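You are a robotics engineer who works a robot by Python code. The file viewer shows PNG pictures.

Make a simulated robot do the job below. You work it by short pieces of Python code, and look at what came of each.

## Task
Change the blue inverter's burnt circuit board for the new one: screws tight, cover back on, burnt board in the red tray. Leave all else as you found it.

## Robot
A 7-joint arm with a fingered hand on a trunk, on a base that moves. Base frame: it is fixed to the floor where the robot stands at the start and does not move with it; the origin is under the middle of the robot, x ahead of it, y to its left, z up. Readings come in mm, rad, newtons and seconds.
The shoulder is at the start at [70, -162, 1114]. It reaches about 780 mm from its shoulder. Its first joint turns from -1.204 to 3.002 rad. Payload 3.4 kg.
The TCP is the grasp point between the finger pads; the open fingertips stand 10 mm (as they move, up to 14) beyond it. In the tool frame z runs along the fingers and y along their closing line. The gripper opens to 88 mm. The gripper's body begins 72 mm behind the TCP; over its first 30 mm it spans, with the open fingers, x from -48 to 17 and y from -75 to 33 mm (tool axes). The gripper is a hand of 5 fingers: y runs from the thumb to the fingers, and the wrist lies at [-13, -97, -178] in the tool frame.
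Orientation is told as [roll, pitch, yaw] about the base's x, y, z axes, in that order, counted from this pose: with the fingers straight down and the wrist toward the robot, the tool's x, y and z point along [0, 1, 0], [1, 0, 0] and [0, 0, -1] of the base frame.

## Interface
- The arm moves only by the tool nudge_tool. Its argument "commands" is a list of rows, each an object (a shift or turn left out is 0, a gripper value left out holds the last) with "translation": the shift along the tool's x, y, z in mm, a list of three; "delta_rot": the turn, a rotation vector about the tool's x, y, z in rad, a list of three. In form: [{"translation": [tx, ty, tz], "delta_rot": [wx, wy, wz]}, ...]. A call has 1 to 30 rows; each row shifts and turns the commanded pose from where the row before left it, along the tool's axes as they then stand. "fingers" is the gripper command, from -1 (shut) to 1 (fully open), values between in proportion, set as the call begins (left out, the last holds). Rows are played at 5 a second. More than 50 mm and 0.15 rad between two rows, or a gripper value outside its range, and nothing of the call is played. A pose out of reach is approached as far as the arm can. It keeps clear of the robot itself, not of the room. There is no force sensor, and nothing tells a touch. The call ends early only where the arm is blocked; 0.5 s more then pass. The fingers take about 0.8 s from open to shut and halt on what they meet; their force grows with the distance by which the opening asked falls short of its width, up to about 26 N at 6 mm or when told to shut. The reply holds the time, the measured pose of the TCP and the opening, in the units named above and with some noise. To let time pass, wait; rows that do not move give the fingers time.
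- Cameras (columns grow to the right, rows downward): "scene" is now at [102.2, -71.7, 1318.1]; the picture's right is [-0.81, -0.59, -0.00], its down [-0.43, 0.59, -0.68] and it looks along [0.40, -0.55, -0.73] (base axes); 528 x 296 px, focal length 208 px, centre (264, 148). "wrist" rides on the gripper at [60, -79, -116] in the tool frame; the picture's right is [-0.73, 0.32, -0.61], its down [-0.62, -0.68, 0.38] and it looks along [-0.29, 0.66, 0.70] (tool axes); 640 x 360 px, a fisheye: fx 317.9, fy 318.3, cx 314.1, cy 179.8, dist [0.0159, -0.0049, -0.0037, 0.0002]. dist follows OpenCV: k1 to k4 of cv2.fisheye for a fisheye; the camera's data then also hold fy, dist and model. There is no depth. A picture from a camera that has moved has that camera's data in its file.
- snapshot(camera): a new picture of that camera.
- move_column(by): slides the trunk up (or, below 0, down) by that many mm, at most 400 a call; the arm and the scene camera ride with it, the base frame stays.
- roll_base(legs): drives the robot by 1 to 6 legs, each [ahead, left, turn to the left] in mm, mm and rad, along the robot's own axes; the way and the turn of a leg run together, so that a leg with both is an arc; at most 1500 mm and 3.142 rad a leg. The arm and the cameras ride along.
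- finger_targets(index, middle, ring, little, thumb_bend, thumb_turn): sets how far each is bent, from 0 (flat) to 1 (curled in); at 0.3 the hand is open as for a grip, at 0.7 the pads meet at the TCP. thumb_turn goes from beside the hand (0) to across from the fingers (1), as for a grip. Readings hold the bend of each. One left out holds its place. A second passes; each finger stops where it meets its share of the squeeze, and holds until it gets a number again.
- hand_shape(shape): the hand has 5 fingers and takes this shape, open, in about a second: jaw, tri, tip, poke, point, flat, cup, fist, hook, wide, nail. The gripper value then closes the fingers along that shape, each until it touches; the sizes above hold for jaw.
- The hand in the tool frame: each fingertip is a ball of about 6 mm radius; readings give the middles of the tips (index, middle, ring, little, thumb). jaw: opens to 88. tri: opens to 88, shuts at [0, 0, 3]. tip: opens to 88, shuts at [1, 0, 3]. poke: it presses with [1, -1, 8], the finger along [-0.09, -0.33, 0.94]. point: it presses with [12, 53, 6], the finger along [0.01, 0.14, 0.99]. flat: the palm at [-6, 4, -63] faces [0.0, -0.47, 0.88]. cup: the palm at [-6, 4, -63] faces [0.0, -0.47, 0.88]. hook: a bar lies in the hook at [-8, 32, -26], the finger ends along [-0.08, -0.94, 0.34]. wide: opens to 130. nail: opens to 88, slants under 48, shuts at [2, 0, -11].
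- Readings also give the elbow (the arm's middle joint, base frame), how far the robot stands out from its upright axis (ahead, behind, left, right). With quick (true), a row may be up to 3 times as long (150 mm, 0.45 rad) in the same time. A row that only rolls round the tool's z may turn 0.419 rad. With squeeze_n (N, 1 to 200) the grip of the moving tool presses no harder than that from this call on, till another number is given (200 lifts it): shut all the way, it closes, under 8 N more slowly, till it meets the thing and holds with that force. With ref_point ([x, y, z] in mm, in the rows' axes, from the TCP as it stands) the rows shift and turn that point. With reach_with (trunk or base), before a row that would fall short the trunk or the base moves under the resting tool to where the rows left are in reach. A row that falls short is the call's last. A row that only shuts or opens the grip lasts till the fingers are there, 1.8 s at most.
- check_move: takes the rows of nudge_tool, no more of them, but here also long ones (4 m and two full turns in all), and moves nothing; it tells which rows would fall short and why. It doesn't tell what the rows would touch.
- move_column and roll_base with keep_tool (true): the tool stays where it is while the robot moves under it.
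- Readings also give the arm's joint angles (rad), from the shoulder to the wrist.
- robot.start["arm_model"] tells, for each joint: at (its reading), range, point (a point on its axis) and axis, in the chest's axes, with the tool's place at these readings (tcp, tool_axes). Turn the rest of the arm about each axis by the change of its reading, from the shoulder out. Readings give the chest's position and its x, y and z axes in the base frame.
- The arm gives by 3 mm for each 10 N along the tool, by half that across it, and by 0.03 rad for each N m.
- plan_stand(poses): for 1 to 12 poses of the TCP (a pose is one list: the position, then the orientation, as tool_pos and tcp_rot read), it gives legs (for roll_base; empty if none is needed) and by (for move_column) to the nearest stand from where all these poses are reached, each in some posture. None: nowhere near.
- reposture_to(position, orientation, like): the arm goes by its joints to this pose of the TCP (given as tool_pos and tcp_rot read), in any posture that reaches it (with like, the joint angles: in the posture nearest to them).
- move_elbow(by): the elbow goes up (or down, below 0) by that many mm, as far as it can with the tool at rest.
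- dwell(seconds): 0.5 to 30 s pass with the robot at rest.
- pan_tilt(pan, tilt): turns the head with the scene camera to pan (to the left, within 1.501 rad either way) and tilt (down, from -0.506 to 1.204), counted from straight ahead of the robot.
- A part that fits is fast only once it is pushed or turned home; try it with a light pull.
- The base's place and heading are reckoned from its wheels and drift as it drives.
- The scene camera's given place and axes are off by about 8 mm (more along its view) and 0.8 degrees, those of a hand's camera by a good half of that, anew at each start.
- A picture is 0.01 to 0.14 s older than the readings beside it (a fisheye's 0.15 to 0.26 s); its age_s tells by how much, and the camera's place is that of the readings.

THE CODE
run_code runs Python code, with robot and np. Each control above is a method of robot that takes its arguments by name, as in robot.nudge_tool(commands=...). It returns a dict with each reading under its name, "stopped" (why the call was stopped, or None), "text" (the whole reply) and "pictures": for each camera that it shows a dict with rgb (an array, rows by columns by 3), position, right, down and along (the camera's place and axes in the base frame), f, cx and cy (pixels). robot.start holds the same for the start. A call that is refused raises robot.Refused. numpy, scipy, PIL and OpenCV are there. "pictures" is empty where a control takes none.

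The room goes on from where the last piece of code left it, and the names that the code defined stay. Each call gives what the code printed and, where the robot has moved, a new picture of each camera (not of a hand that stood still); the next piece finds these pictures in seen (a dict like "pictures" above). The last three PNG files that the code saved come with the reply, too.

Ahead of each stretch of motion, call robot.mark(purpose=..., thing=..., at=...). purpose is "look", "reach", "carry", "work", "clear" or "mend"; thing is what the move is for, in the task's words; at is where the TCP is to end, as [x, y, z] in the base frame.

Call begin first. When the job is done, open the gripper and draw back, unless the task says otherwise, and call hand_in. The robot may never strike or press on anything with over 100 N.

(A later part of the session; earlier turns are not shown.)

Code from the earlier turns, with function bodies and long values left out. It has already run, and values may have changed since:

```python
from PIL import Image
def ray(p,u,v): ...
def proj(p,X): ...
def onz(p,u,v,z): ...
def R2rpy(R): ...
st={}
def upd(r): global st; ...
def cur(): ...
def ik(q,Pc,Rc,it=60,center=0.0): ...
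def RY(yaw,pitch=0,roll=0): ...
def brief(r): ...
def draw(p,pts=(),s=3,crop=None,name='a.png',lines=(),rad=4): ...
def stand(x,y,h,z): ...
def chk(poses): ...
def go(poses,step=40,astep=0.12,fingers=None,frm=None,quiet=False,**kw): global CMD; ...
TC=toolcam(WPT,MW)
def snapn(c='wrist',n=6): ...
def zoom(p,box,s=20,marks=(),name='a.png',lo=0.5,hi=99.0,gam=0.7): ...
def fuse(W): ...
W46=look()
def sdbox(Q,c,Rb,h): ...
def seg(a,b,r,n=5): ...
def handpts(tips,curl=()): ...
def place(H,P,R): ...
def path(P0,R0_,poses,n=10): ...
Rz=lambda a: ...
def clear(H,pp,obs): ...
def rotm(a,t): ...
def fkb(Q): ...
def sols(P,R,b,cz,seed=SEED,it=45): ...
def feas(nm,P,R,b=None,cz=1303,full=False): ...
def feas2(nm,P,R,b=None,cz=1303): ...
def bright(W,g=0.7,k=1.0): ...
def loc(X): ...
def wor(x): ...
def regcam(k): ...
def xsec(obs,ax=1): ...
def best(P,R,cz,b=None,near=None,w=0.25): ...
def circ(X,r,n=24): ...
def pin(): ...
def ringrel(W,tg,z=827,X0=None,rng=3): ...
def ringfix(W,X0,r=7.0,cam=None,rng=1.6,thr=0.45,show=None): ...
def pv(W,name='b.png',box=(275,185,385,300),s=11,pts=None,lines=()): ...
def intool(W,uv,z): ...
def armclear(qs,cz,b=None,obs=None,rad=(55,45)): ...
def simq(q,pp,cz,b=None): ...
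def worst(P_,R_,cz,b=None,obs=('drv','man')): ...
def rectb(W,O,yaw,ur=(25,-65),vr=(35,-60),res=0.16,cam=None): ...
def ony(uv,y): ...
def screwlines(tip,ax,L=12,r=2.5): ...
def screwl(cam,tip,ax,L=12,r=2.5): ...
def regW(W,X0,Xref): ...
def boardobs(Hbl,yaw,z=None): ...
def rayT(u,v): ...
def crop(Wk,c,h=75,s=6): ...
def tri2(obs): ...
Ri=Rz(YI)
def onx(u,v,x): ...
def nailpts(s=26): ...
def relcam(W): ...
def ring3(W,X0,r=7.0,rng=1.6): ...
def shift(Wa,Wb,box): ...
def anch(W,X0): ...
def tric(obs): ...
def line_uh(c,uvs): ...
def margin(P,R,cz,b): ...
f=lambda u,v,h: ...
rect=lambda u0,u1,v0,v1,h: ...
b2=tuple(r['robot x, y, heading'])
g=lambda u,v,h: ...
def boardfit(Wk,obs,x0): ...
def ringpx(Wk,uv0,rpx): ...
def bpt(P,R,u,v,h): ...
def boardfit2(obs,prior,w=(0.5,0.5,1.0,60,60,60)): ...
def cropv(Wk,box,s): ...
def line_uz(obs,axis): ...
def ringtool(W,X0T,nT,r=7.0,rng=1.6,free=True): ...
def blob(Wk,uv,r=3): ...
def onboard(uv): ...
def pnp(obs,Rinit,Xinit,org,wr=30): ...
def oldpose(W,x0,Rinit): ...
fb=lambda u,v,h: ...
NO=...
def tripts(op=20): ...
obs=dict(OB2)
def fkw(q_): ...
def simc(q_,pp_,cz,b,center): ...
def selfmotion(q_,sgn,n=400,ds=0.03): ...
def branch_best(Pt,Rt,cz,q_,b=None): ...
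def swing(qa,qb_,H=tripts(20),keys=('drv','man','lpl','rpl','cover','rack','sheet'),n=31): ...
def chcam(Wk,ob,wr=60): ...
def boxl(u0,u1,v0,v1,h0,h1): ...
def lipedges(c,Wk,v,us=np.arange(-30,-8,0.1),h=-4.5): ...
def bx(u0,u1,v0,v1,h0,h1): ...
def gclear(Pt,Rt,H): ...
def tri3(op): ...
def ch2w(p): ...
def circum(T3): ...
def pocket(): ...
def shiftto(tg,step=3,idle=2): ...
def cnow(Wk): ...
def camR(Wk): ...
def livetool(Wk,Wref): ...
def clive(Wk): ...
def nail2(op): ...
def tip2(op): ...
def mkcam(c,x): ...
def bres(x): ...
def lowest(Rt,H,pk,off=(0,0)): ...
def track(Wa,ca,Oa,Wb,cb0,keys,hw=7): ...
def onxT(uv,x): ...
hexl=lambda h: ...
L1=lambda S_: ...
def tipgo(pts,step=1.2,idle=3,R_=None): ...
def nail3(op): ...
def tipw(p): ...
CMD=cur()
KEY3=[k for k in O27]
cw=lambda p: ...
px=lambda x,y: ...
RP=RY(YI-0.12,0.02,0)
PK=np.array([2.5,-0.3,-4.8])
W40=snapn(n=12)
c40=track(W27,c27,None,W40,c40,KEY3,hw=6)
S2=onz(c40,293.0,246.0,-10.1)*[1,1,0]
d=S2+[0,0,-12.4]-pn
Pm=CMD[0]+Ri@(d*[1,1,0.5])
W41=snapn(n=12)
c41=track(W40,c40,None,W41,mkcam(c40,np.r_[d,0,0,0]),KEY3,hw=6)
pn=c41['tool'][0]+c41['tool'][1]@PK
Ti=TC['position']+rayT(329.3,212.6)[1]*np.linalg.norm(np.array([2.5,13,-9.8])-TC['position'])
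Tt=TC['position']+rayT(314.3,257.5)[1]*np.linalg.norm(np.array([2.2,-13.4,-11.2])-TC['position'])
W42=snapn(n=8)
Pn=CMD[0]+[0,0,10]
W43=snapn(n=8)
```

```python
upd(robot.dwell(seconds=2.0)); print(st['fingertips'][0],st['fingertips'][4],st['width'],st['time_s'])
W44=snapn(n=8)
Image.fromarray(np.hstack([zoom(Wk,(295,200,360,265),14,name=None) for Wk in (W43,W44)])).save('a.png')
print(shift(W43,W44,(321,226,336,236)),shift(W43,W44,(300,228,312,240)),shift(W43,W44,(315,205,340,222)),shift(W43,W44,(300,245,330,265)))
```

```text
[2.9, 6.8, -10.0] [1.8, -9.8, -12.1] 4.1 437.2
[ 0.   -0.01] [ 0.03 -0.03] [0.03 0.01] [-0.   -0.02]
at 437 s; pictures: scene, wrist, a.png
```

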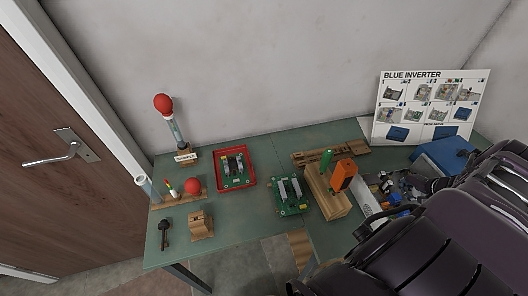

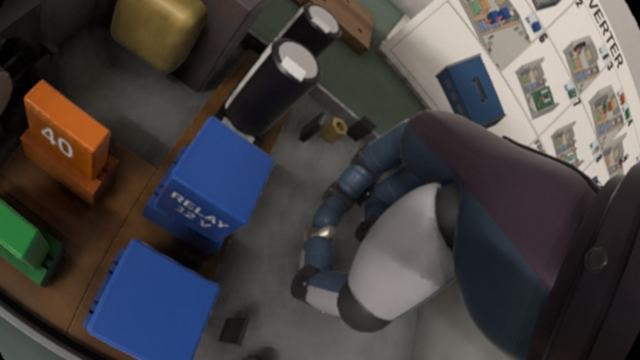

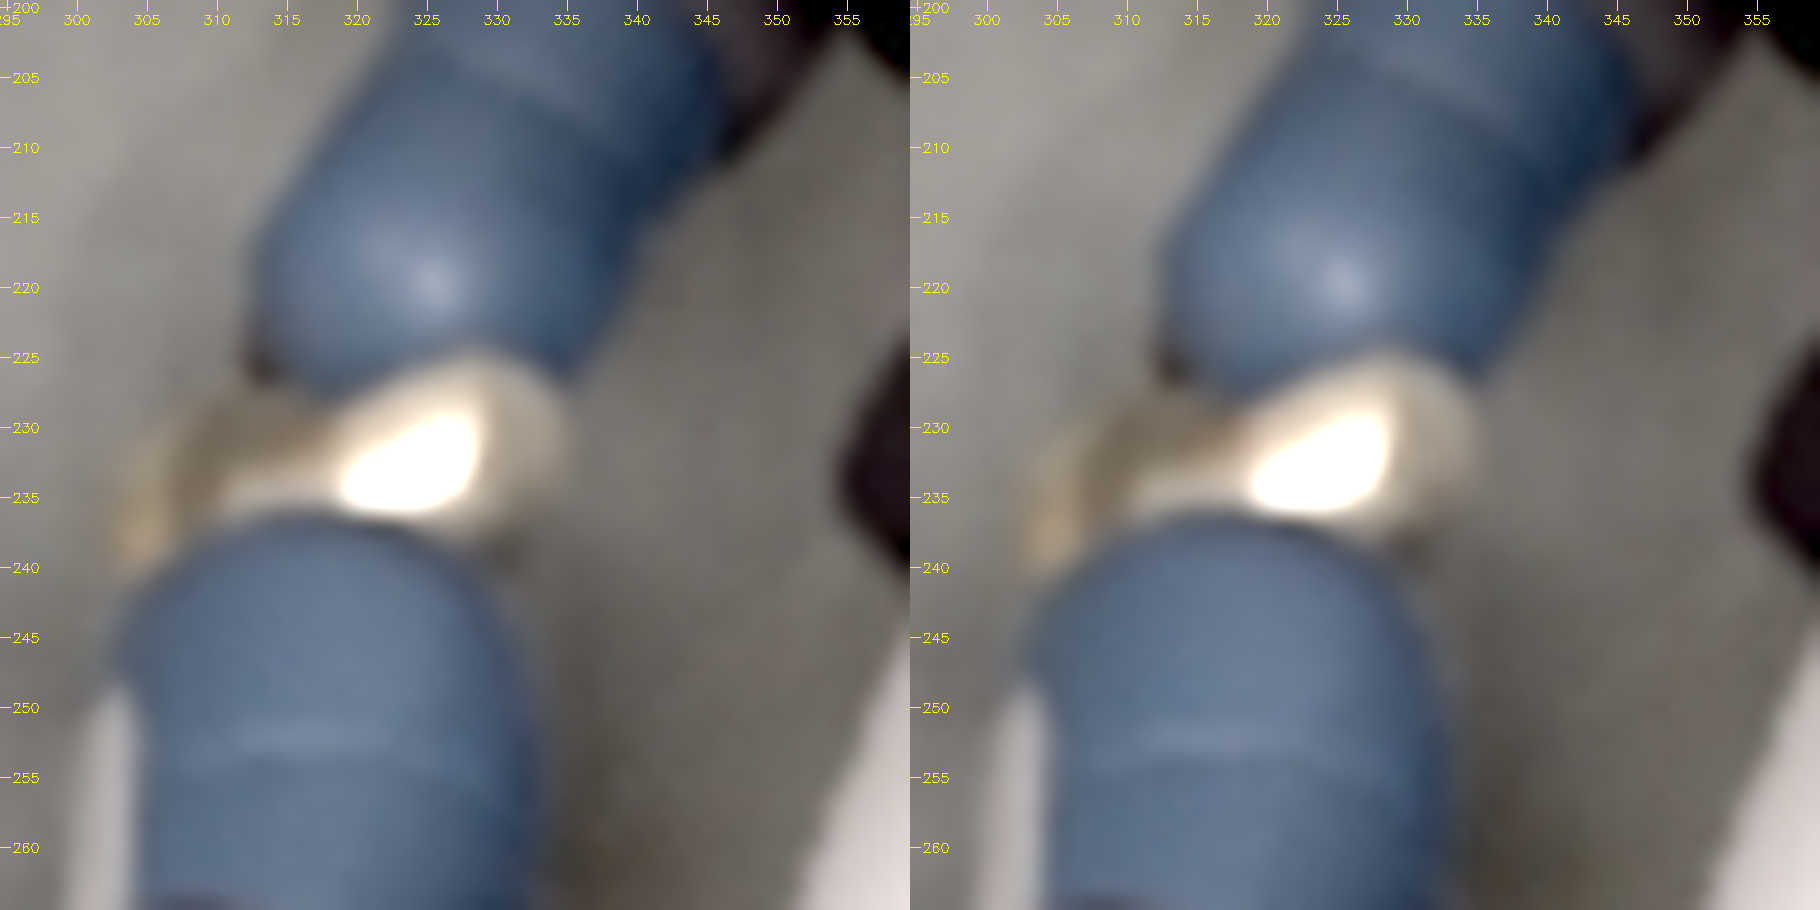

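```python
q=np.array(st['joint angles']); czn=st['chest position'][2]+130
C2,CR2=stand(*b2,czn); print(fkw(q)[0],czn)
HN=nailpts(16)
for T in ((700,-270,990),(740,-220,980),(770,-160,970),(780,-60,930),(760,40,900)):
    for yw_ in (-0.25,-0.5):
        Q,W_,m=sols(np.array(T,float),RY(yw_),b2,czn); k=(Q[:,5]<0)&(Q[:,1]<1.5)&(Q[:,0]>-0.3)&(Q[:,4]>-0.8)&(Q[:,4]<2)&(m>0.3)
        if not k.any(): print(T,yw_,None); continue
        idx=np.where(k)[0]; i=idx[np.linalg.norm(Q[idx]-q,axis=1).argmin()]
        print(T,yw_,Q[i].round(2),round(m[i],2),*swing(q,Q[i],H=HN,keys=('drv','man','lpl','rpl','sheet','wall','blk')))
```

```text
[ 481.481 -393.907  950.67 ] 1413.9
(700, -270, 990) -0.25 [ 0.59  1.36 -1.34  1.17  1.31 -0.2   0.5 ] 1.13 dev 26 sink 8 tilt 0.04 {'drv': 61, 'man': 86, 'lpl': 74, 'rpl': 95, 'sheet': 94, 'wall': 195, 'blk': 138}
(700, -270, 990) -0.5 [ 0.46  1.35 -1.15  1.25  0.76 -0.41  1.19] 1.0 dev 37 sink 19 tilt 0.07 {'drv': 50, 'man': 76, 'lpl': 57, 'rpl': 95, 'sheet': 111, 'wall': 195, 'blk': 127}
(740, -220, 980) -0.25 [ 0.69  1.24 -1.35  1.18  0.96 -0.32  0.82] 1.09 dev 39 sink 26 tilt 0.03 {'drv': 30, 'man': 52, 'lpl': 39, 'rpl': 95, 'sheet': 115, 'wall': 163, 'blk': 97}
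(740, -220, 980) -0.5 [ 0.6   1.22 -1.2   1.24  0.67 -0.55  1.24] 0.87 dev 52 sink 37 tilt 0.10 {'drv': 22, 'man': 43, 'lpl': 25, 'rpl': 95, 'sheet': 127, 'wall': 163, 'blk': 86}
(770, -160, 970) -0.25 [ 0.71  1.13 -1.3   1.21  0.74 -0.47  1.01] 0.95 dev 58 sink 48 tilt 0.09 {'drv': 1, 'man': 23, 'lpl': 6, 'rpl': 95, 'sheet': 136, 'wall': 143, 'blk': 55}
(770, -160, 970) -0.5 [ 0.71  1.1  -1.28  1.25  0.58 -0.67  1.36] 0.74 dev 70 sink 58 tilt 0.15 {'drv': -5, 'man': 15, 'lpl': -5, 'rpl': 94, 'sheet': 145, 'wall': 143, 'blk': 46}
(780, -60, 930) -0.25 [ 0.69  0.92 -1.29  1.25  0.43 -0.64  1.3 ] 0.77 dev 85 sink 70 tilt 0.19 {'drv': -31, 'man': -23, 'lpl': -12, 'rpl': 93, 'sheet': 168, 'wall': 148, 'blk': -7}
(780, -60, 930) -0.5 [ 0.69  0.88 -1.27  1.25  0.38 -0.85  1.53] 0.57 dev 96 sink 80 tilt 0.23 {'drv': -29, 'man': -26, 'lpl': -12, 'rpl': 92, 'sheet': 173, 'wall': 148, 'blk': -14}
(760, 40, 900) -0.25 [ 0.6   0.73 -1.22  1.32  0.21 -0.85  1.45] 0.56 dev 113 sink 80 tilt 0.28 {'drv': -53, 'man': -20, 'lpl': -16, 'rpl': 92, 'sheet': 178, 'wall': 184, 'blk': -40}
(760, 40, 900) -0.5 [ 0.67  0.69 -1.32  1.29  0.22 -1.03  1.71] 0.38 dev 122 sink 87 tilt 0.32 {'drv': -56, 'man': -12, 'lpl': -16, 'rpl': 91, 'sheet': 178, 'wall': 184, 'blk': -39}
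at 437 s; pictures: none, as the robot has not moved
```

```python
robot.mark(purpose='mend',thing='fallen screw',at=[650,110,805])
r=upd(robot.move_column(by=130)); brief(r); print(st['chest position'])
q=np.array(st['joint angles']); T=np.array([712,-258,1000.]); RT=RY(-0.38)
C2,CR2=stand(*b2,st['chest position'][2])
qb=np.array([0.58,1.34,-1.28,1.22,0.93,-0.33,0.93]); qb,ep,er=ik(qb,CR2.T@(T-C2),CR2.T@RT); print(qb.round(2),ep,*swing(q,qb,H=HN,keys=('drv','man','lpl','rpl','sheet')))
W45=snapn(n=4); print(shift(W44,W45,(321,226,336,236)),st['width'])
if st['width']>3:
    r=upd(robot.reposture_to(position=T.tolist(),orientation=[0,0,-0.38],like=qb.tolist())); brief(r); CMD=(T,RT)
W46=snapn(n=6); zoom(W46,(295,200,360,265),14,name='a.png')
```

```text
stop None t 439.4 pos [479.0, -401.3, 948.6] rot [0.001, 0.021, -0.307] w 4.1 q [0.077, 1.426, -1.637, 0.881, 1.208, 0.583, 0.977] elb [358.3, -224.2, 1340.3]
[219.7, 218.8, 1411.7]
[ 0.58  1.36 -1.26  1.26  0.9  -0.36  0.98] 0.0014566257513261118 dev 36 sink 16 tilt 0.05 {'drv': 52, 'man': 77, 'lpl': 61, 'rpl': 96, 'sheet': 109}
[ 0.05 -0.42] 4.1
Traceback (most recent call last):
  File "code338", line 9, in <module>
    r=upd(robot.reposture_to(position=T.tolist(),orientation=[0,0,-0.38],like=qb.tolist())); brief(r); CMD=(T,RT)
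          ~~~~~~~~~~~~~~~~~~^^^^^^^^^^^^^^^^^^^^^^^^^^^^^^^^^^^^^^^^^^^^^^^^^^^^^^^^^^^^^^
Refused: it found no way there; nothing moved
at 439 s; pictures: scene, wrist
```

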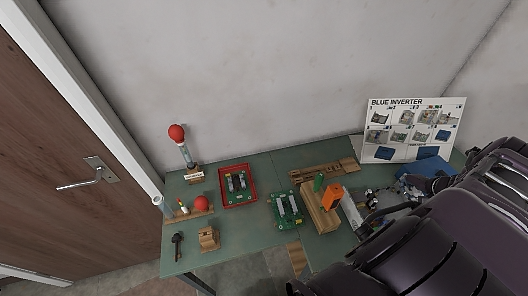

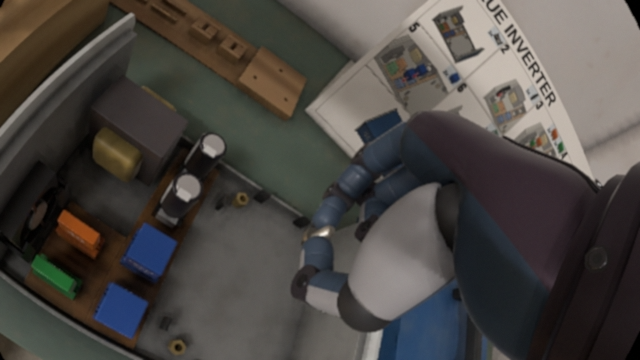

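```python
q=np.array(st['joint angles']); done=False
for T,yw_ in (((690,-270,1030),-0.38),((660,-290,1000),-0.45),((630,-310,1000),-0.6)):
    T=np.array(T,float); RT=RY(yw_)
    qb,ep,er=ik(np.array([0.5,1.4,-1.28,1.25,0.85,-0.33,1.0]),CR2.T@(T-C2),CR2.T@RT); print(T,qb.round(2),round(ep,2),*swing(q,qb,H=HN,keys=('drv','man','lpl','rpl','sheet')))
    try:
        r=upd(robot.reposture_to(position=T.tolist(),orientation=[0,0,yw_],like=qb.tolist())); brief(r); CMD=(T,RT); done=True; break
    except robot.Refused as e: print('refused',e)
W46=snapn(n=6); zoom(W46,(295,200,360,265),14,name='a.png')
```

```text
[ 690. -270. 1030.] [ 0.55  1.49 -1.24  1.39  0.91 -0.35  1.01] 0.0 dev 33 sink 6 tilt 0.05 {'drv': 73, 'man': 94, 'lpl': 81, 'rpl': 96, 'sheet': 108}
refused it found no way there; nothing moved
[ 660. -290. 1000.] [ 0.4   1.48 -1.22  1.34  0.68 -0.27  1.32] 0.0 dev 31 sink 10 tilt 0.10 {'drv': 69, 'man': 101, 'lpl': 76, 'rpl': 96, 'sheet': 113}
refused it found no way there; nothing moved
[ 630. -310. 1000.] [ 0.29  1.53 -1.2   1.39  0.46 -0.31  1.69] 0.0 dev 34 sink 10 tilt 0.15 {'drv': 77, 'man': 115, 'lpl': 85, 'rpl': 96, 'sheet': 108}
refused it found no way there; nothing moved
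at 439 s; pictures: scene, wrist, a.png
```

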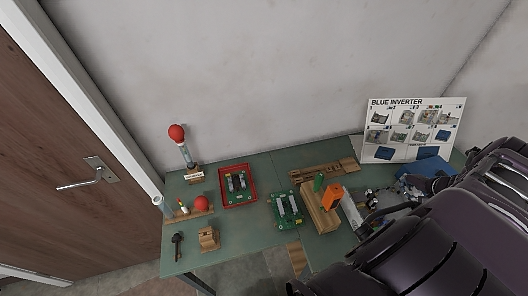

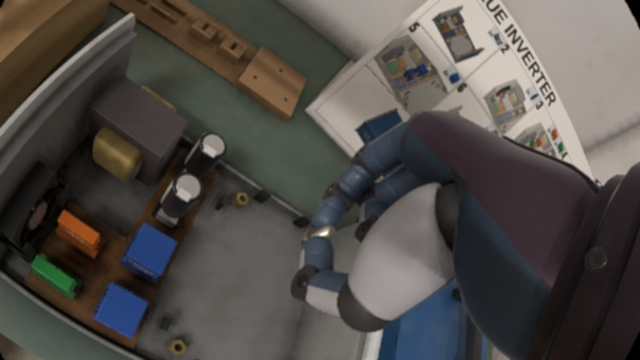

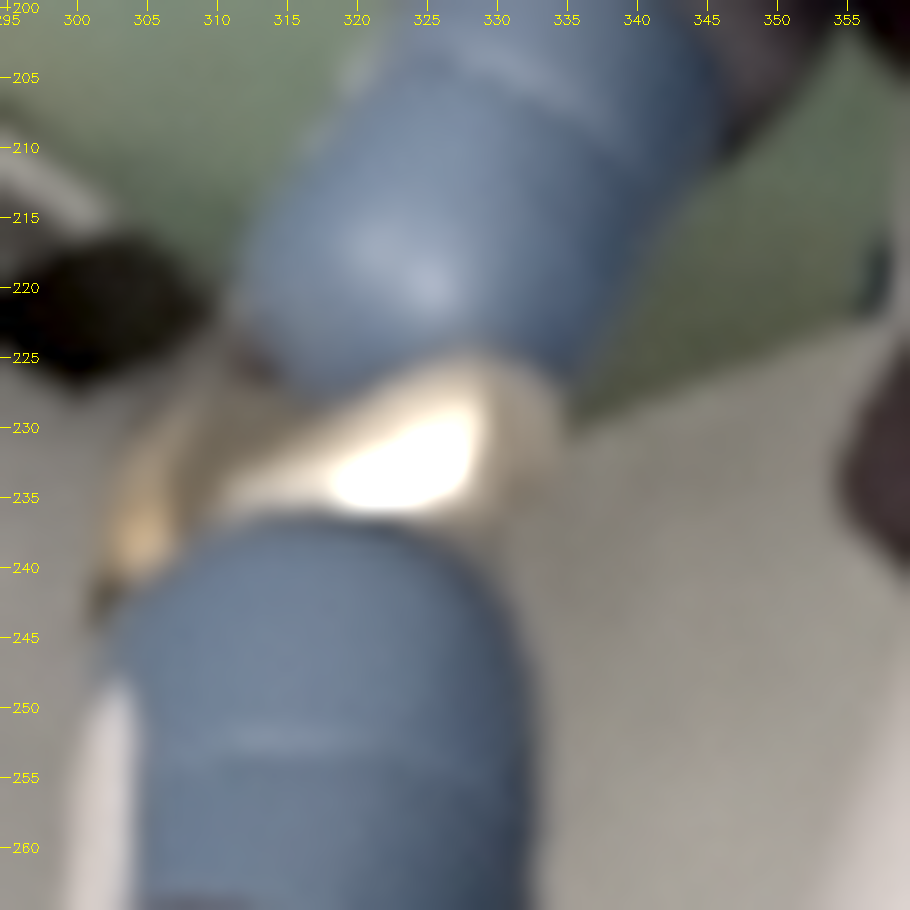

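```python
q=np.array(st['joint angles']); CMD=cur(); P,R=CMD
T=np.array([712,-258,1000.]); RT=RY(-0.38)
qb,ep,er=ik(np.array([0.58,1.36,-1.26,1.26,0.9,-0.36,0.98]),CR2.T@(T-C2),CR2.T@RT)
p0,R0_=fkw(q); jp=[]
for t in np.linspace(0,1,10)[1:]:
    p_,R_=fkw(q+(qb-q)*t); jp.append((p_+(P-p0),R_@R0_.T@R)); print(np.round(jp[-1][0]),R2rpy(jp[-1][1]).round(2),(q+(qb-q)*t).round(2))
rest=[((770,-160,970),RY(-0.25)),((765,30,910),RY(-0.05,0,-0.2)),((660,115,850),RY(0.25,0.05,-0.7)),((650,110,806),RY(0.3,0.1,-0.85))]
chk(jp+rest)
pp=path(P,R,jp+rest,6); obs['tray']=(np.array([836,109,812.]),Rz(-0.155),np.array([112,80,13])); obs['stand']=(np.array([670,280,830.]),Rz(-0.155),np.array([45,40,30])); obs['bench']=(np.array([800,0,750.]),Rz(-0.155),np.array([260,600,50]))
clear(HN,pp,{k:obs[k] for k in ('drv','man','blk','tray','bulb','stand','samp','wall','bench')}); clear(HN,pp,NO)
```

```text
[ 502. -387.  940.] [ 0.01  0.03 -0.33] [ 0.13  1.42 -1.59  0.92  1.17  0.48  0.98]
[ 526. -371.  934.] [ 0.02  0.04 -0.35] [ 0.19  1.41 -1.55  0.97  1.14  0.37  0.98]
[ 551. -355.  932.] [ 0.02  0.04 -0.36] [ 0.25  1.4  -1.51  1.01  1.1   0.27  0.98]
[ 577. -339.  933.] [ 0.03  0.05 -0.37] [ 0.3   1.4  -1.47  1.05  1.07  0.16  0.98]
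[ 604. -323.  939.] [ 0.03  0.05 -0.38] [ 0.36  1.39 -1.43  1.09  1.03  0.06  0.98]
[ 631. -307.  947.] [ 0.03  0.04 -0.38] [ 0.41  1.38 -1.38  1.14  1.   -0.05  0.98]
[ 657. -292.  960.] [ 0.02  0.03 -0.38] [ 0.47  1.38 -1.34  1.18  0.97 -0.15  0.98]
[ 683. -278.  976.] [ 0.02  0.02 -0.38] [ 0.53  1.37 -1.3   1.22  0.93 -0.26  0.98]
[ 708. -265.  997.] [ 0.01  0.   -0.38] [ 0.58  1.36 -1.26  1.26  0.9  -0.36  0.98]
every row is in reach
fingertips at the last pose, as now bent (base frame): [[655.0, 121.0, 809.0], [643.0, 140.0, 841.0], [643.0, 134.0, 855.0], [644.0, 132.0, 866.0], [639.0, 116.0, 812.0]]
   drv 55.3 at step 37 pt [  60.  -79. -116.   14.]
   man 55.7 at step 56 pt [  0. -32. -42.  13.]
   blk 103.9 at step 61 pt [  2. -27. -17.   8.]
   tray 39.5 at step 77 pt [-22.  29. -28.   8.]
   bulb 101.8 at step 71 pt [  6.  20. -62.  12.]
   stand 63.0 at step 75 pt [  6.  20. -62.  12.]
   samp 219.0 at step 67 pt [  6.  20. -62.  12.]
   wall 142.7 at step 59 pt [  6.  30. -36.   9.]
   bench 3.9 at step 77 pt [  2.   8. -10.   6.]
   fin 113.2 at step 63 pt [  2. -27. -17.   8.]
   stem 128.7 at step 63 pt [  2. -27. -17.   8.]
   fin2 87.3 at step 67 pt [  2. -27. -17.   8.]
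   conn 119.5 at step 64 pt [  2. -27. -17.   8.]
   blk 103.9 at step 61 pt [  2. -27. -17.   8.]
   man 55.7 at step 56 pt [  0. -32. -42.  13.]
   drv 55.3 at step 37 pt [  60.  -79. -116.   14.]
   slide 137.5 at step 35 pt [  2. -27. -17.   8.]
at 439 s; pictures: scene, wrist
```

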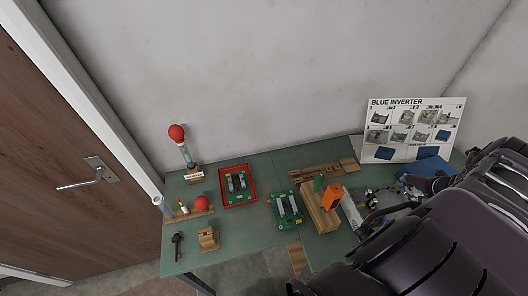

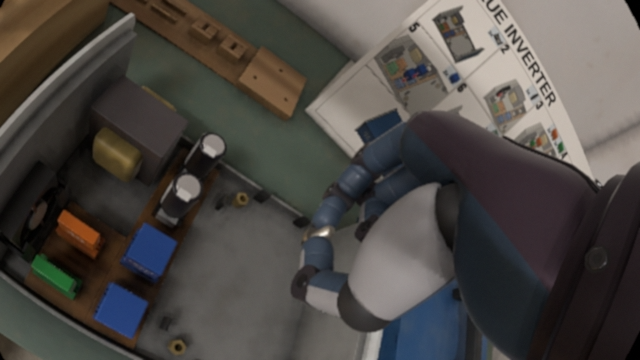

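```python
import inspect
print(len(jp), [ (np.round(p[0]), np.round(R2rpy(p[1]),2)) for p in jp])
print([ (np.round(p[0]), np.round(R2rpy(p[1]),2)) for p in rest])
print(st.keys())
```

```text
9 [(array([ 502., -387.,  940.]), array([ 0.01,  0.03, -0.33])), (array([ 526., -371.,  934.]), array([ 0.02,  0.04, -0.35])), (array([ 551., -355.,  932.]), array([ 0.02,  0.04, -0.36])), (array([ 577., -339.,  933.]), array([ 0.03,  0.05, -0.37])), (array([ 604., -323.,  939.]), array([ 0.03,  0.05, -0.38])), (array([ 631., -307.,  947.]), array([ 0.03,  0.04, -0.38])), (array([ 657., -292.,  960.]), array([ 0.02,  0.03, -0.38])), (array([ 683., -278.,  976.]), array([ 0.02,  0.02, -0.38])), (array([ 708., -265.,  997.]), array([ 0.01,  0.  , -0.38]))]
[(array([ 770, -160,  970]), array([ 0.  ,  0.  , -0.25])), (array([765,  30, 910]), array([-0.2 ,  0.  , -0.05])), (array([660, 115, 850]), array([-0.7 ,  0.05,  0.25])), (array([650, 110, 806]), array([-0.85,  0.1 ,  0.3 ]))]
dict_keys(['stopped', 'text', 'time_s', 'tool_pos', 'tcp_rot', 'width', 'shape', 'bend', 'fingertips', 'joint angles', 'elbow', 'trunk travel left (down, up)', 'robot x, y, heading', 'stands out', 'chest position', 'chest axes', 'head pan, tilt', 'pictures'])
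at 439 s; pictures: none, as the robot has not moved
```

```python
robot.mark(purpose='carry', thing='fallen screw', at=[650,110,806])
CMD=cur()
r=go(jp+[rest[0]],step=45)
print(r['text'][:600])
```

```text
stop None t 442.9 pos [771.8, -158.4, 968.1] rot [-0.002, 0.001, -0.254] w 3.4 q [0.675, 1.11, -1.22, 1.229, 0.71, -0.518, 1.002] elb [457.2, -172.3, 1293.5]
time_s: 442.9
tool_pos: [771.8, -158.4, 968.1]
tcp_rot: [-0.002, 0.001, -0.254]
width: 3.4
shape: nail
bend: [0.74, 1.0, 1.0, 1.0, 0.5, 1.0]
fingertips: [[3.2, 7.0, -9.6], [-6.4, -1.7, -47.6], [-21.0, -3.9, -54.2], [-31.8, -5.9, -57.6], [3.5, -9.7, -11.9]]
joint angles: [0.675, 1.11, -1.22, 1.229, 0.71, -0.518, 1.002]
elbow: [457.2, -172.3, 1293.5]
joints allow a turn about the tool's z of: [1.571, -0.175]
trunk travel left (down, up): [-900.0, 40.0]
robot x, y, heading: [220.4, 225.8, 0.15]
stands out: [536.0, 261.0, 261.0, 515.0]
chest position: [218.9, 220.4, 1410.7]
chest axes: [[0.9892, 0
at 443 s; pictures: scene, wrist
```

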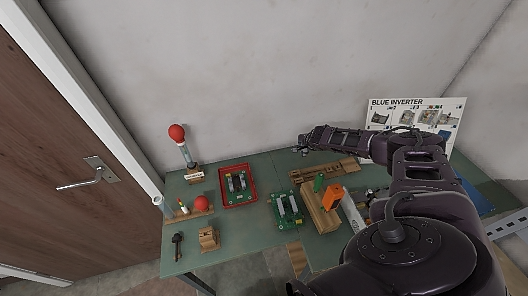

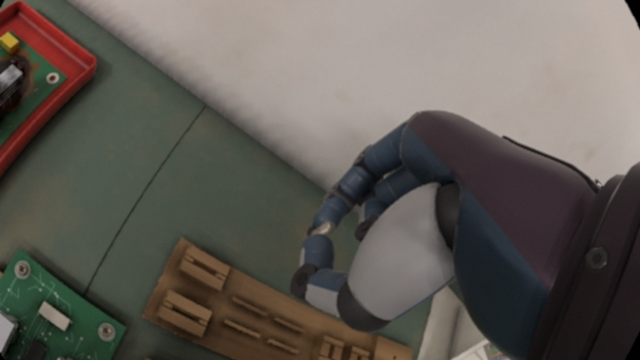

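```python
W=snapn('wrist',8); zoom(W,(285,205,360,265),s=14,name='a.png')
print(robot.dwell(seconds=0.5)['width']) if False else None
print(st['fingertips'], st['width'])
```

```text
[[3.2, 7.0, -9.6], [-6.4, -1.7, -47.6], [-21.0, -3.9, -54.2], [-31.8, -5.9, -57.6], [3.5, -9.7, -11.9]] 3.4
at 443 s; pictures: a.png
```

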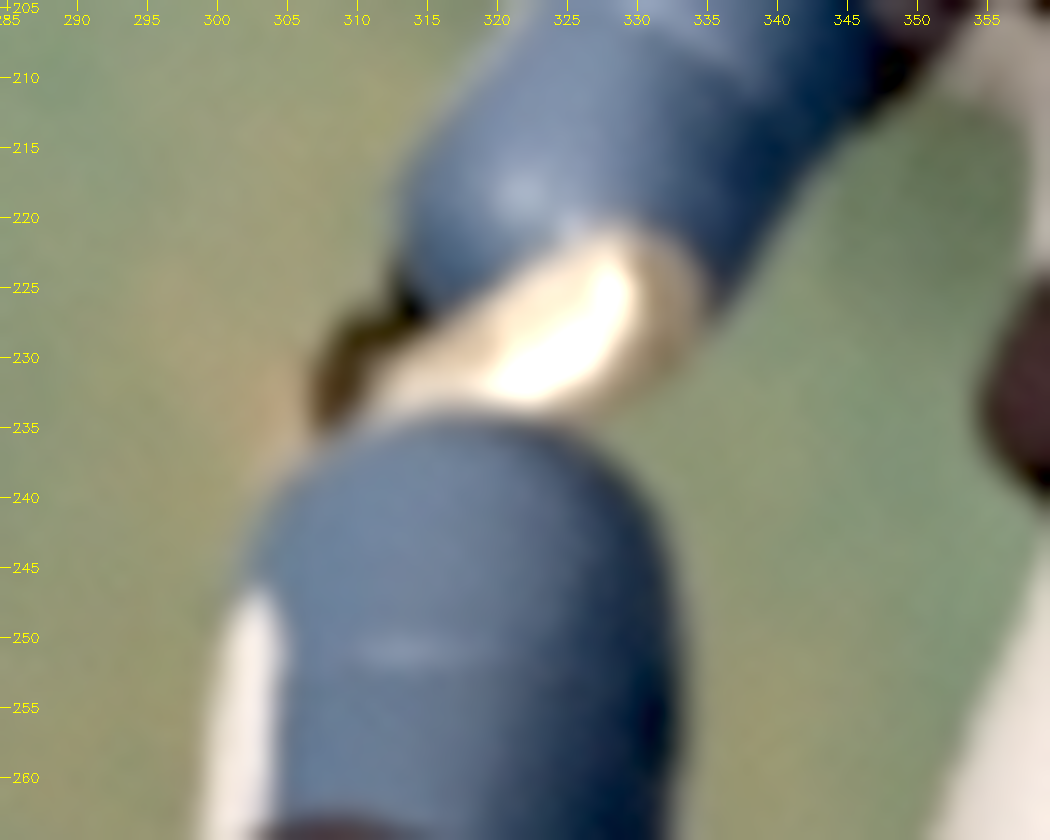

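```python
def ony(uv,y=-1.3):
    o,d=ray(TC,*uv); return o+d*(y-o[1])/d[1]
for uv in [(330.5,228),(322,231),(312,235),(308,232),(306,239)]:
    print(uv,[ony(uv,y).round(1) for y in (-2,-1,0)])
print(proj(TC,np.array(st['fingertips'])[[0,4]]))
print(TC['position'])
```

```text
(330.5, 228) [array([  4.7,  -2. , -19.5]), array([  4. ,  -1. , -18.2]), array([  3.2,   0. , -16.9])]
(322, 231) [array([  5. ,  -2. , -14.1]), array([  4.3,  -1. , -12.8]), array([  3.6,   0. , -11.5])]
(312, 235) [array([ 5.2, -2. , -7.2]), array([ 4.4, -1. , -5.7]), array([ 3.7,  0. , -4.3])]
(308, 232) [array([ 7.5, -2. , -7.1]), array([ 6.8, -1. , -5.7]), array([ 6.1,  0. , -4.2])]
(306, 239) [array([ 4.4, -2. , -1.7]), array([ 3.6, -1. , -0.2]), array([2.9, 0. , 1.3])]
[[324.734 220.648]
 [315.61  248.583]]
[  60.5  -77.  -114.5]
at 443 s; pictures: none, as the robot has not moved
```

```python
r=go([rest[1],rest[2],((652,112,822),RY(0.3,0.12,-0.85),20)],step=45)
robot.dwell(seconds=0.5)
W=snapn('wrist',6); Image.fromarray(bright(W)['rgb']).resize((1280,720),Image.LANCZOS).save('a.png'); zoom(W,(285,205,360,265),s=12,name='b.png')
```

```text
stop None t 446.0 pos [653.5, 112.5, 819.6] rot [-0.851, 0.122, 0.294] w 2.9 q [0.503, 0.264, -1.59, 1.0, -0.26, -1.312, 1.084] elb [465.3, 42.9, 1146.9]
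at 446 s; pictures: scene, wrist, a.png, b.png
```

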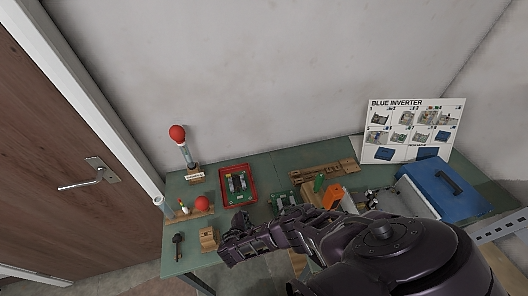

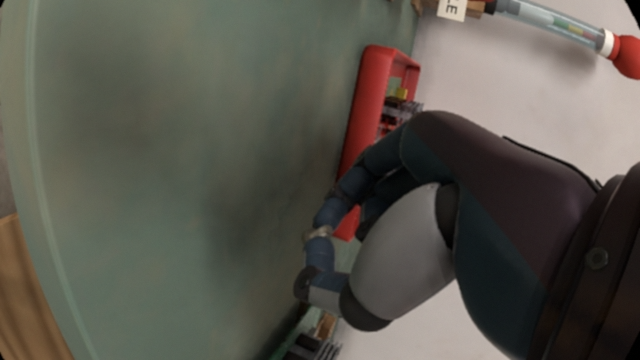

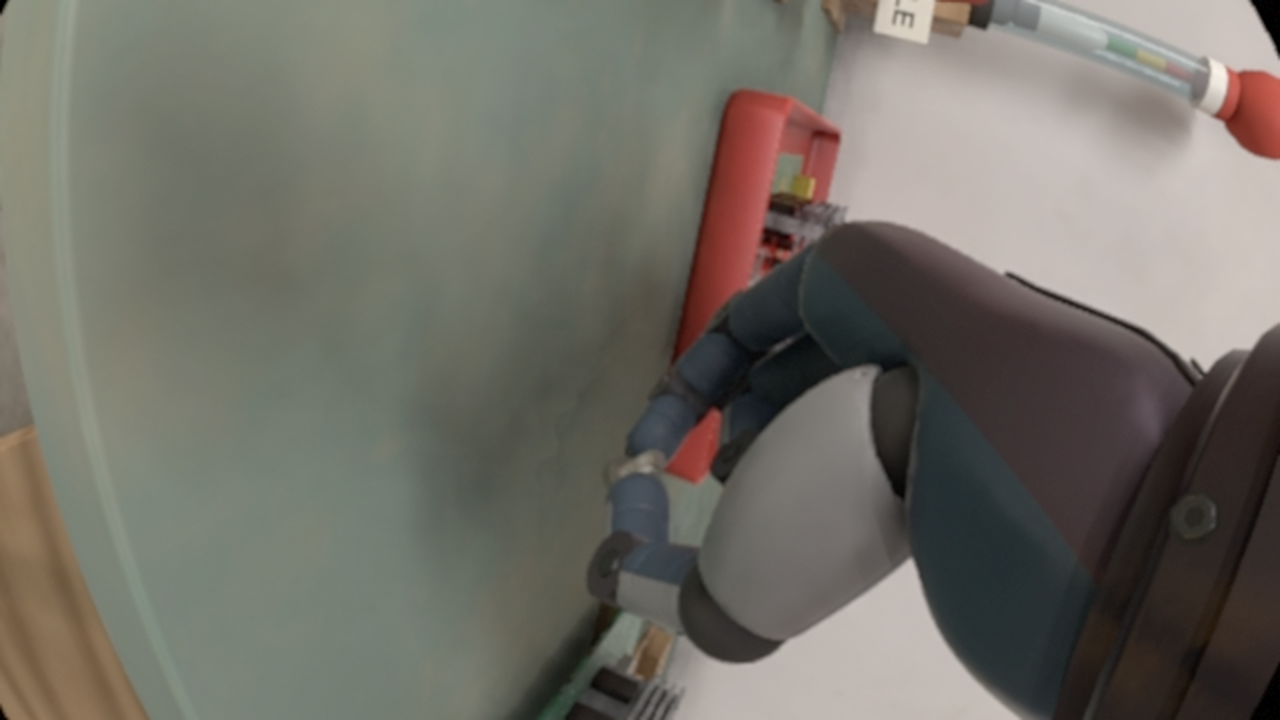

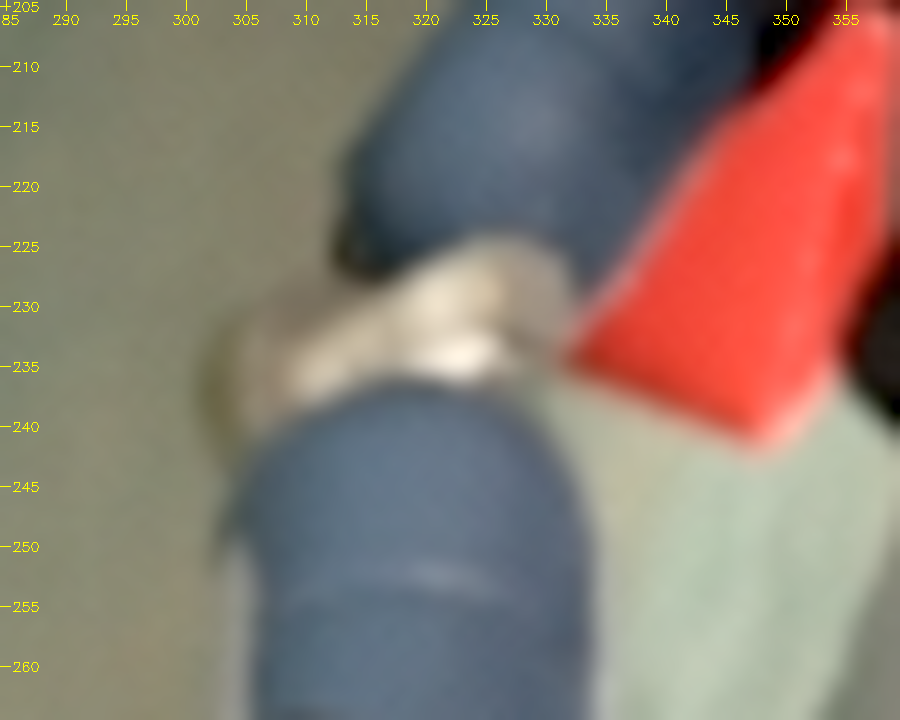

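```python
Wp=W
R_=RY(0.3,0.14,-0.9)
r=go([((652,113,810),R_,5),((652,113,810),R_),((652,113,810),R_),((652,113,810),R_)])
W=snapn('wrist',6); Image.fromarray(bright(W)['rgb']).resize((1280,720),Image.LANCZOS).save('a.png'); zoom(W,(275,205,350,265),s=12,name='b.png')
```

```text
stop None t 448.5 pos [654.0, 111.6, 807.5] rot [-0.902, 0.145, 0.295] w 2.9 q [0.492, 0.182, -1.6, 0.831, -0.271, -1.267, 1.08] elb [460.9, 66.3, 1140.9]
at 449 s; pictures: scene, wrist, a.png, b.png
```

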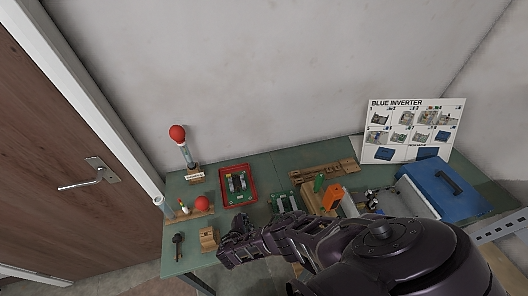

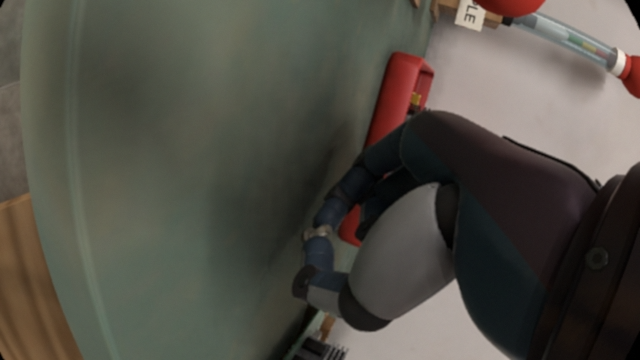

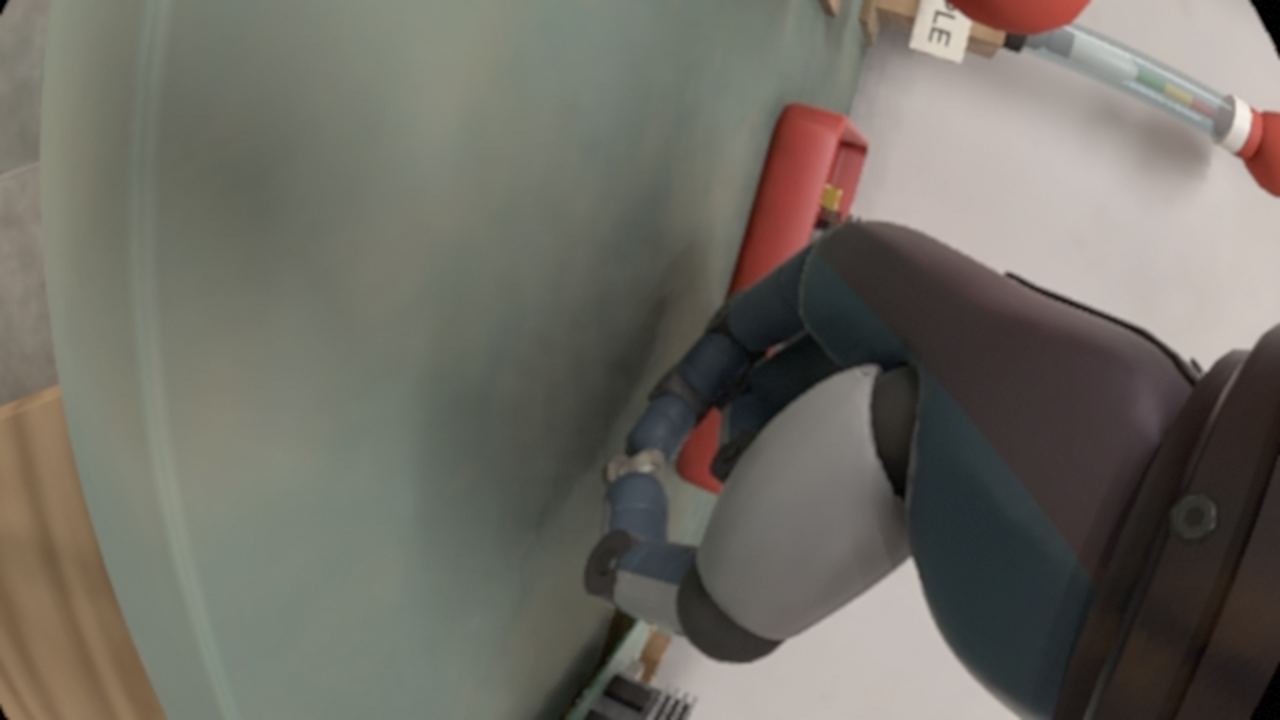

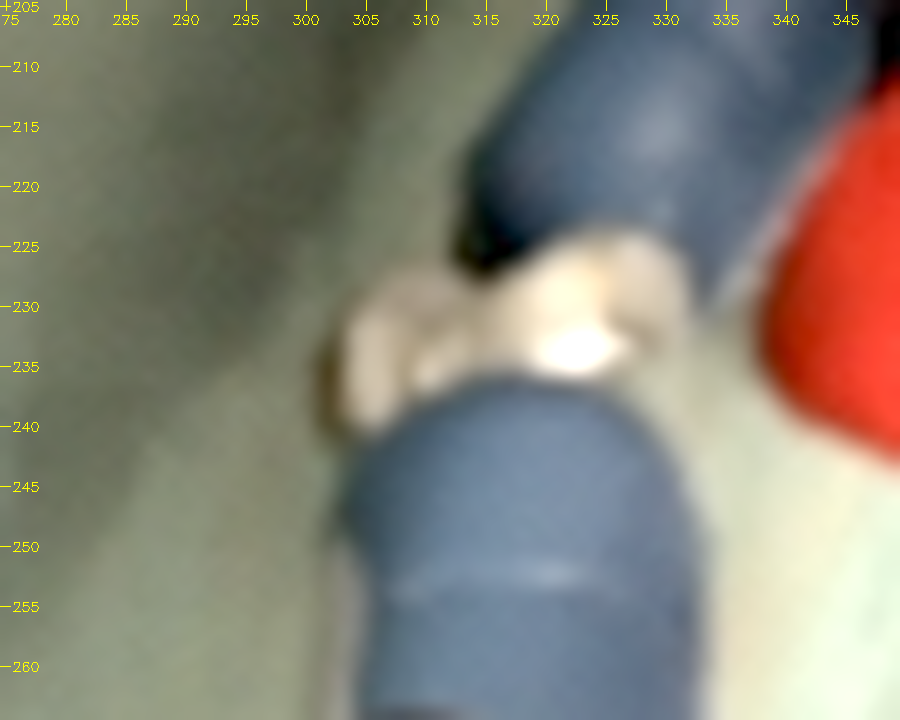

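```python
Wp=W
P_=(651.5,114.5,807)
r=go([(P_,R_,2),(P_,R_),(P_,R_),(P_,R_)])
W=snapn('wrist',6); a=zoom(Wp,(265,195,350,275),s=8,name=None); b_=zoom(W,(265,195,350,275),s=8,name=None); Image.fromarray(np.hstack([a,b_])).save('b.png')
print(relcam(W)['position'])
```

```text
stop None t 449.6 pos [651.9, 114.0, 805.1] rot [-0.902, 0.145, 0.295] w 2.9 q [0.489, 0.164, -1.6, 0.799, -0.274, -1.255, 1.086] elb [455.2, 71.6, 1141.4]
[545.228 214.681 839.507]
at 450 s; pictures: scene, wrist, b.png
```

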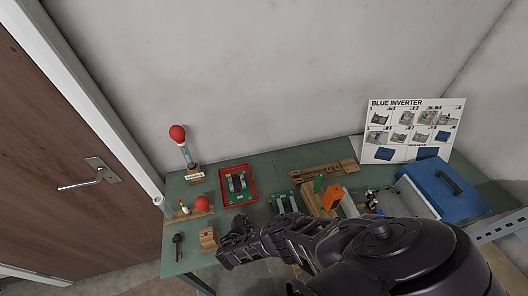

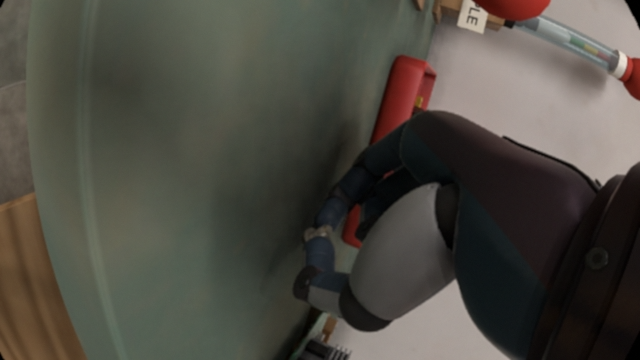

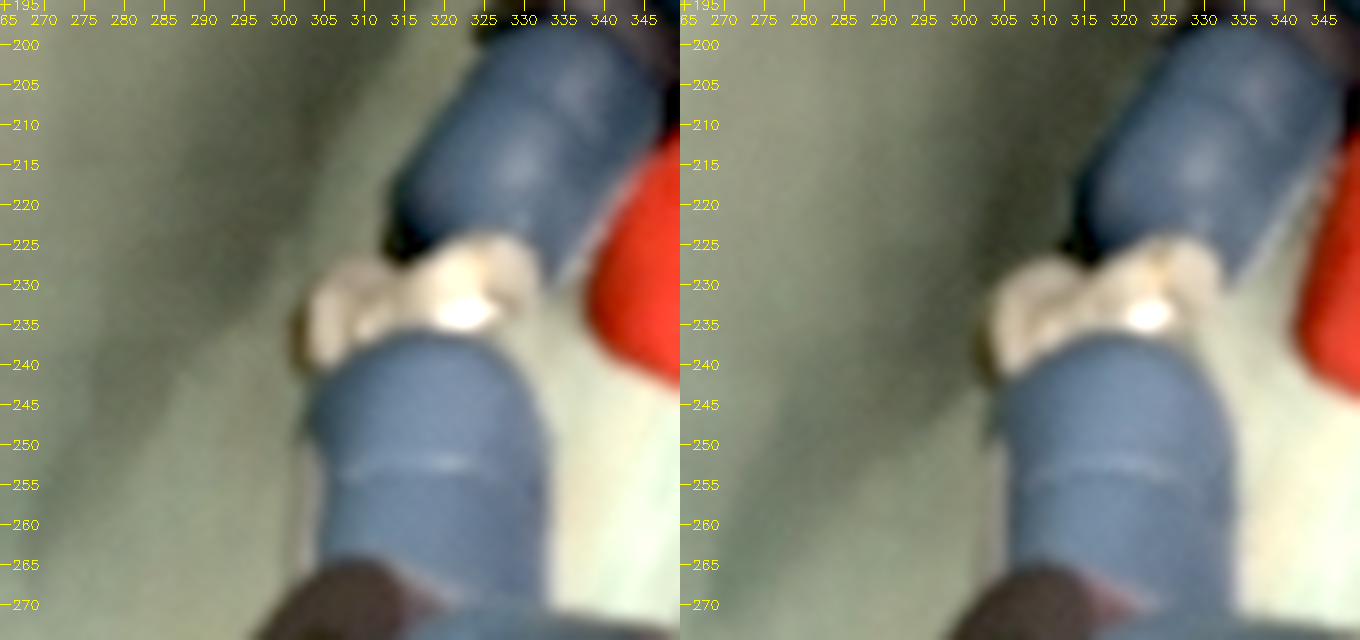

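```python
Wp=W
P_=(651.0,116,804.8)
r=go([(P_,R_,2),(P_,R_),(P_,R_),(P_,R_)])
W=snapn('wrist',6); a=zoom(Wp,(265,195,350,275),s=8,name=None); b_=zoom(W,(265,195,350,275),s=8,name=None); Image.fromarray(np.hstack([a,b_])).save('b.png')
print(relcam(W)['position'])
```

```text
stop None t 450.7 pos [651.8, 115.5, 803.2] rot [-0.902, 0.145, 0.295] w 3.5 q [0.485, 0.15, -1.6, 0.778, -0.278, -1.246, 1.091] elb [456.1, 77.2, 1137.0]
[545.128 216.181 837.607]
at 451 s; pictures: scene, wrist, b.png
```

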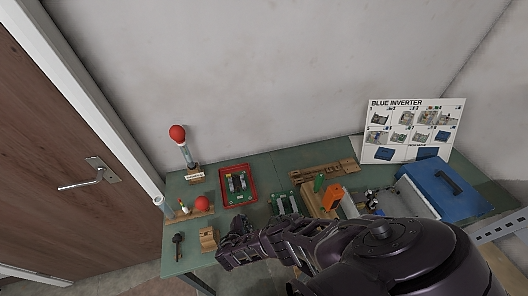

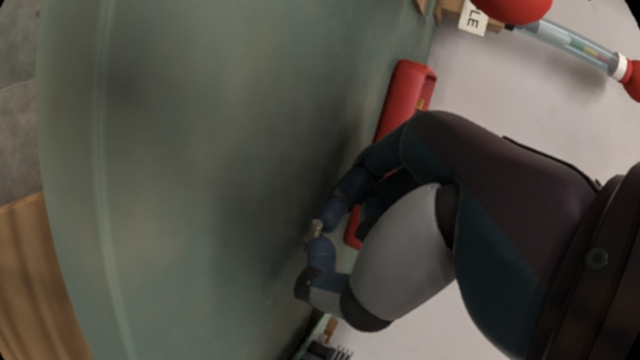

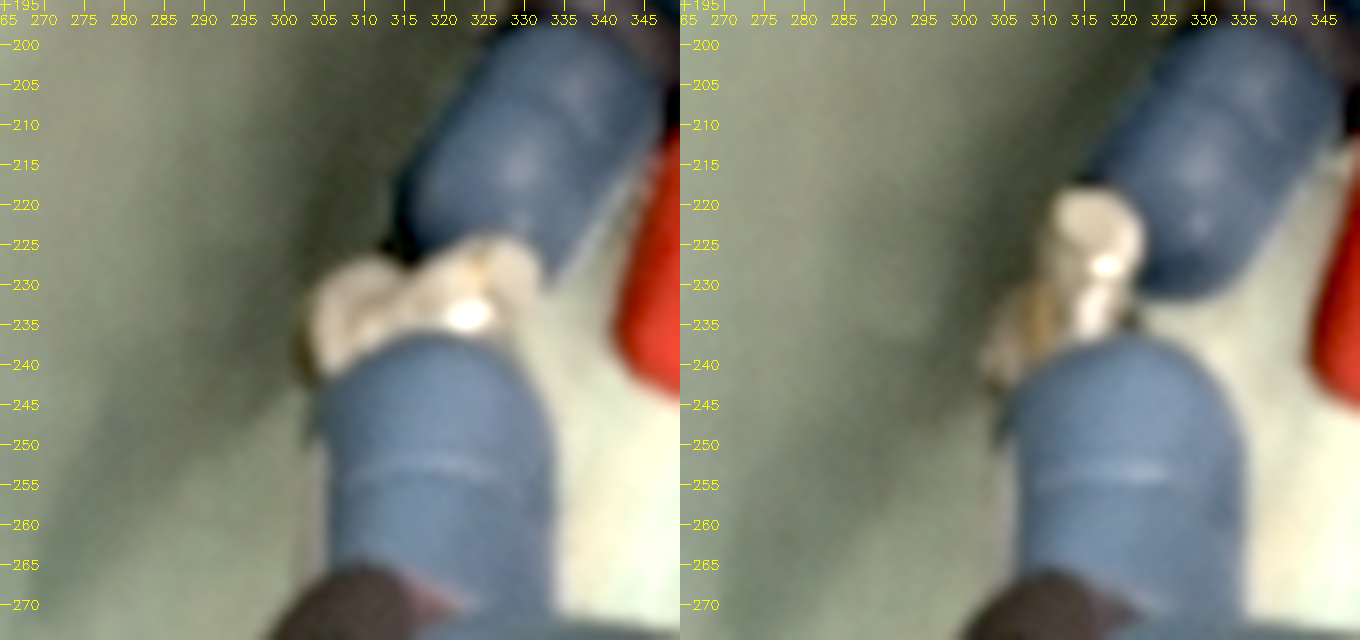

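```python
robot.mark(purpose='clear', thing='fallen screw', at=[651,118,822])
r=go([(P_,R_),(P_,R_),(P_,R_)],fingers=2*17/88-1)
W0=snapn('wrist',4)
robot.mark(purpose='reach', thing='fallen screw', at=[651,115,797])
Pn=(651,116,815); Rn=RY(0.3,0.03,-0.15)
r=go([((651,116,812),RY(0.3,0.13,-0.85),5),(Pn,Rn),(Pn,Rn),(Pn,Rn),(Pn,Rn)])
W=snapn('wrist',8); a=zoom(W0,(265,195,350,275),s=8,name=None); b_=zoom(W,(255,200,340,280),s=8,name=None); Image.fromarray(np.hstack([a,b_])).save('b.png')
print(st['fingertips'])
```

```text
stop None t 452.5 pos [652.2, 115.4, 803.1] rot [-0.903, 0.142, 0.295] w 18.9 q [0.485, 0.15, -1.6, 0.777, -0.278, -1.246, 1.093] elb [456.1, 77.2, 1137.0]
stop None t 454.8 pos [651.9, 114.8, 812.5] rot [-0.154, 0.037, 0.295] w 17.1 q [0.463, 0.6, -1.435, 1.306, -0.138, -0.731, 1.347] elb [455.7, -56.2, 1170.6]
[[2.3, 15.2, -10.1], [-6.2, -3.4, -39.7], [-20.6, -5.9, -46.3], [-30.0, -6.9, -52.6], [1.5, -14.8, -11.9]]
at 455 s; pictures: scene, wrist, b.png
```

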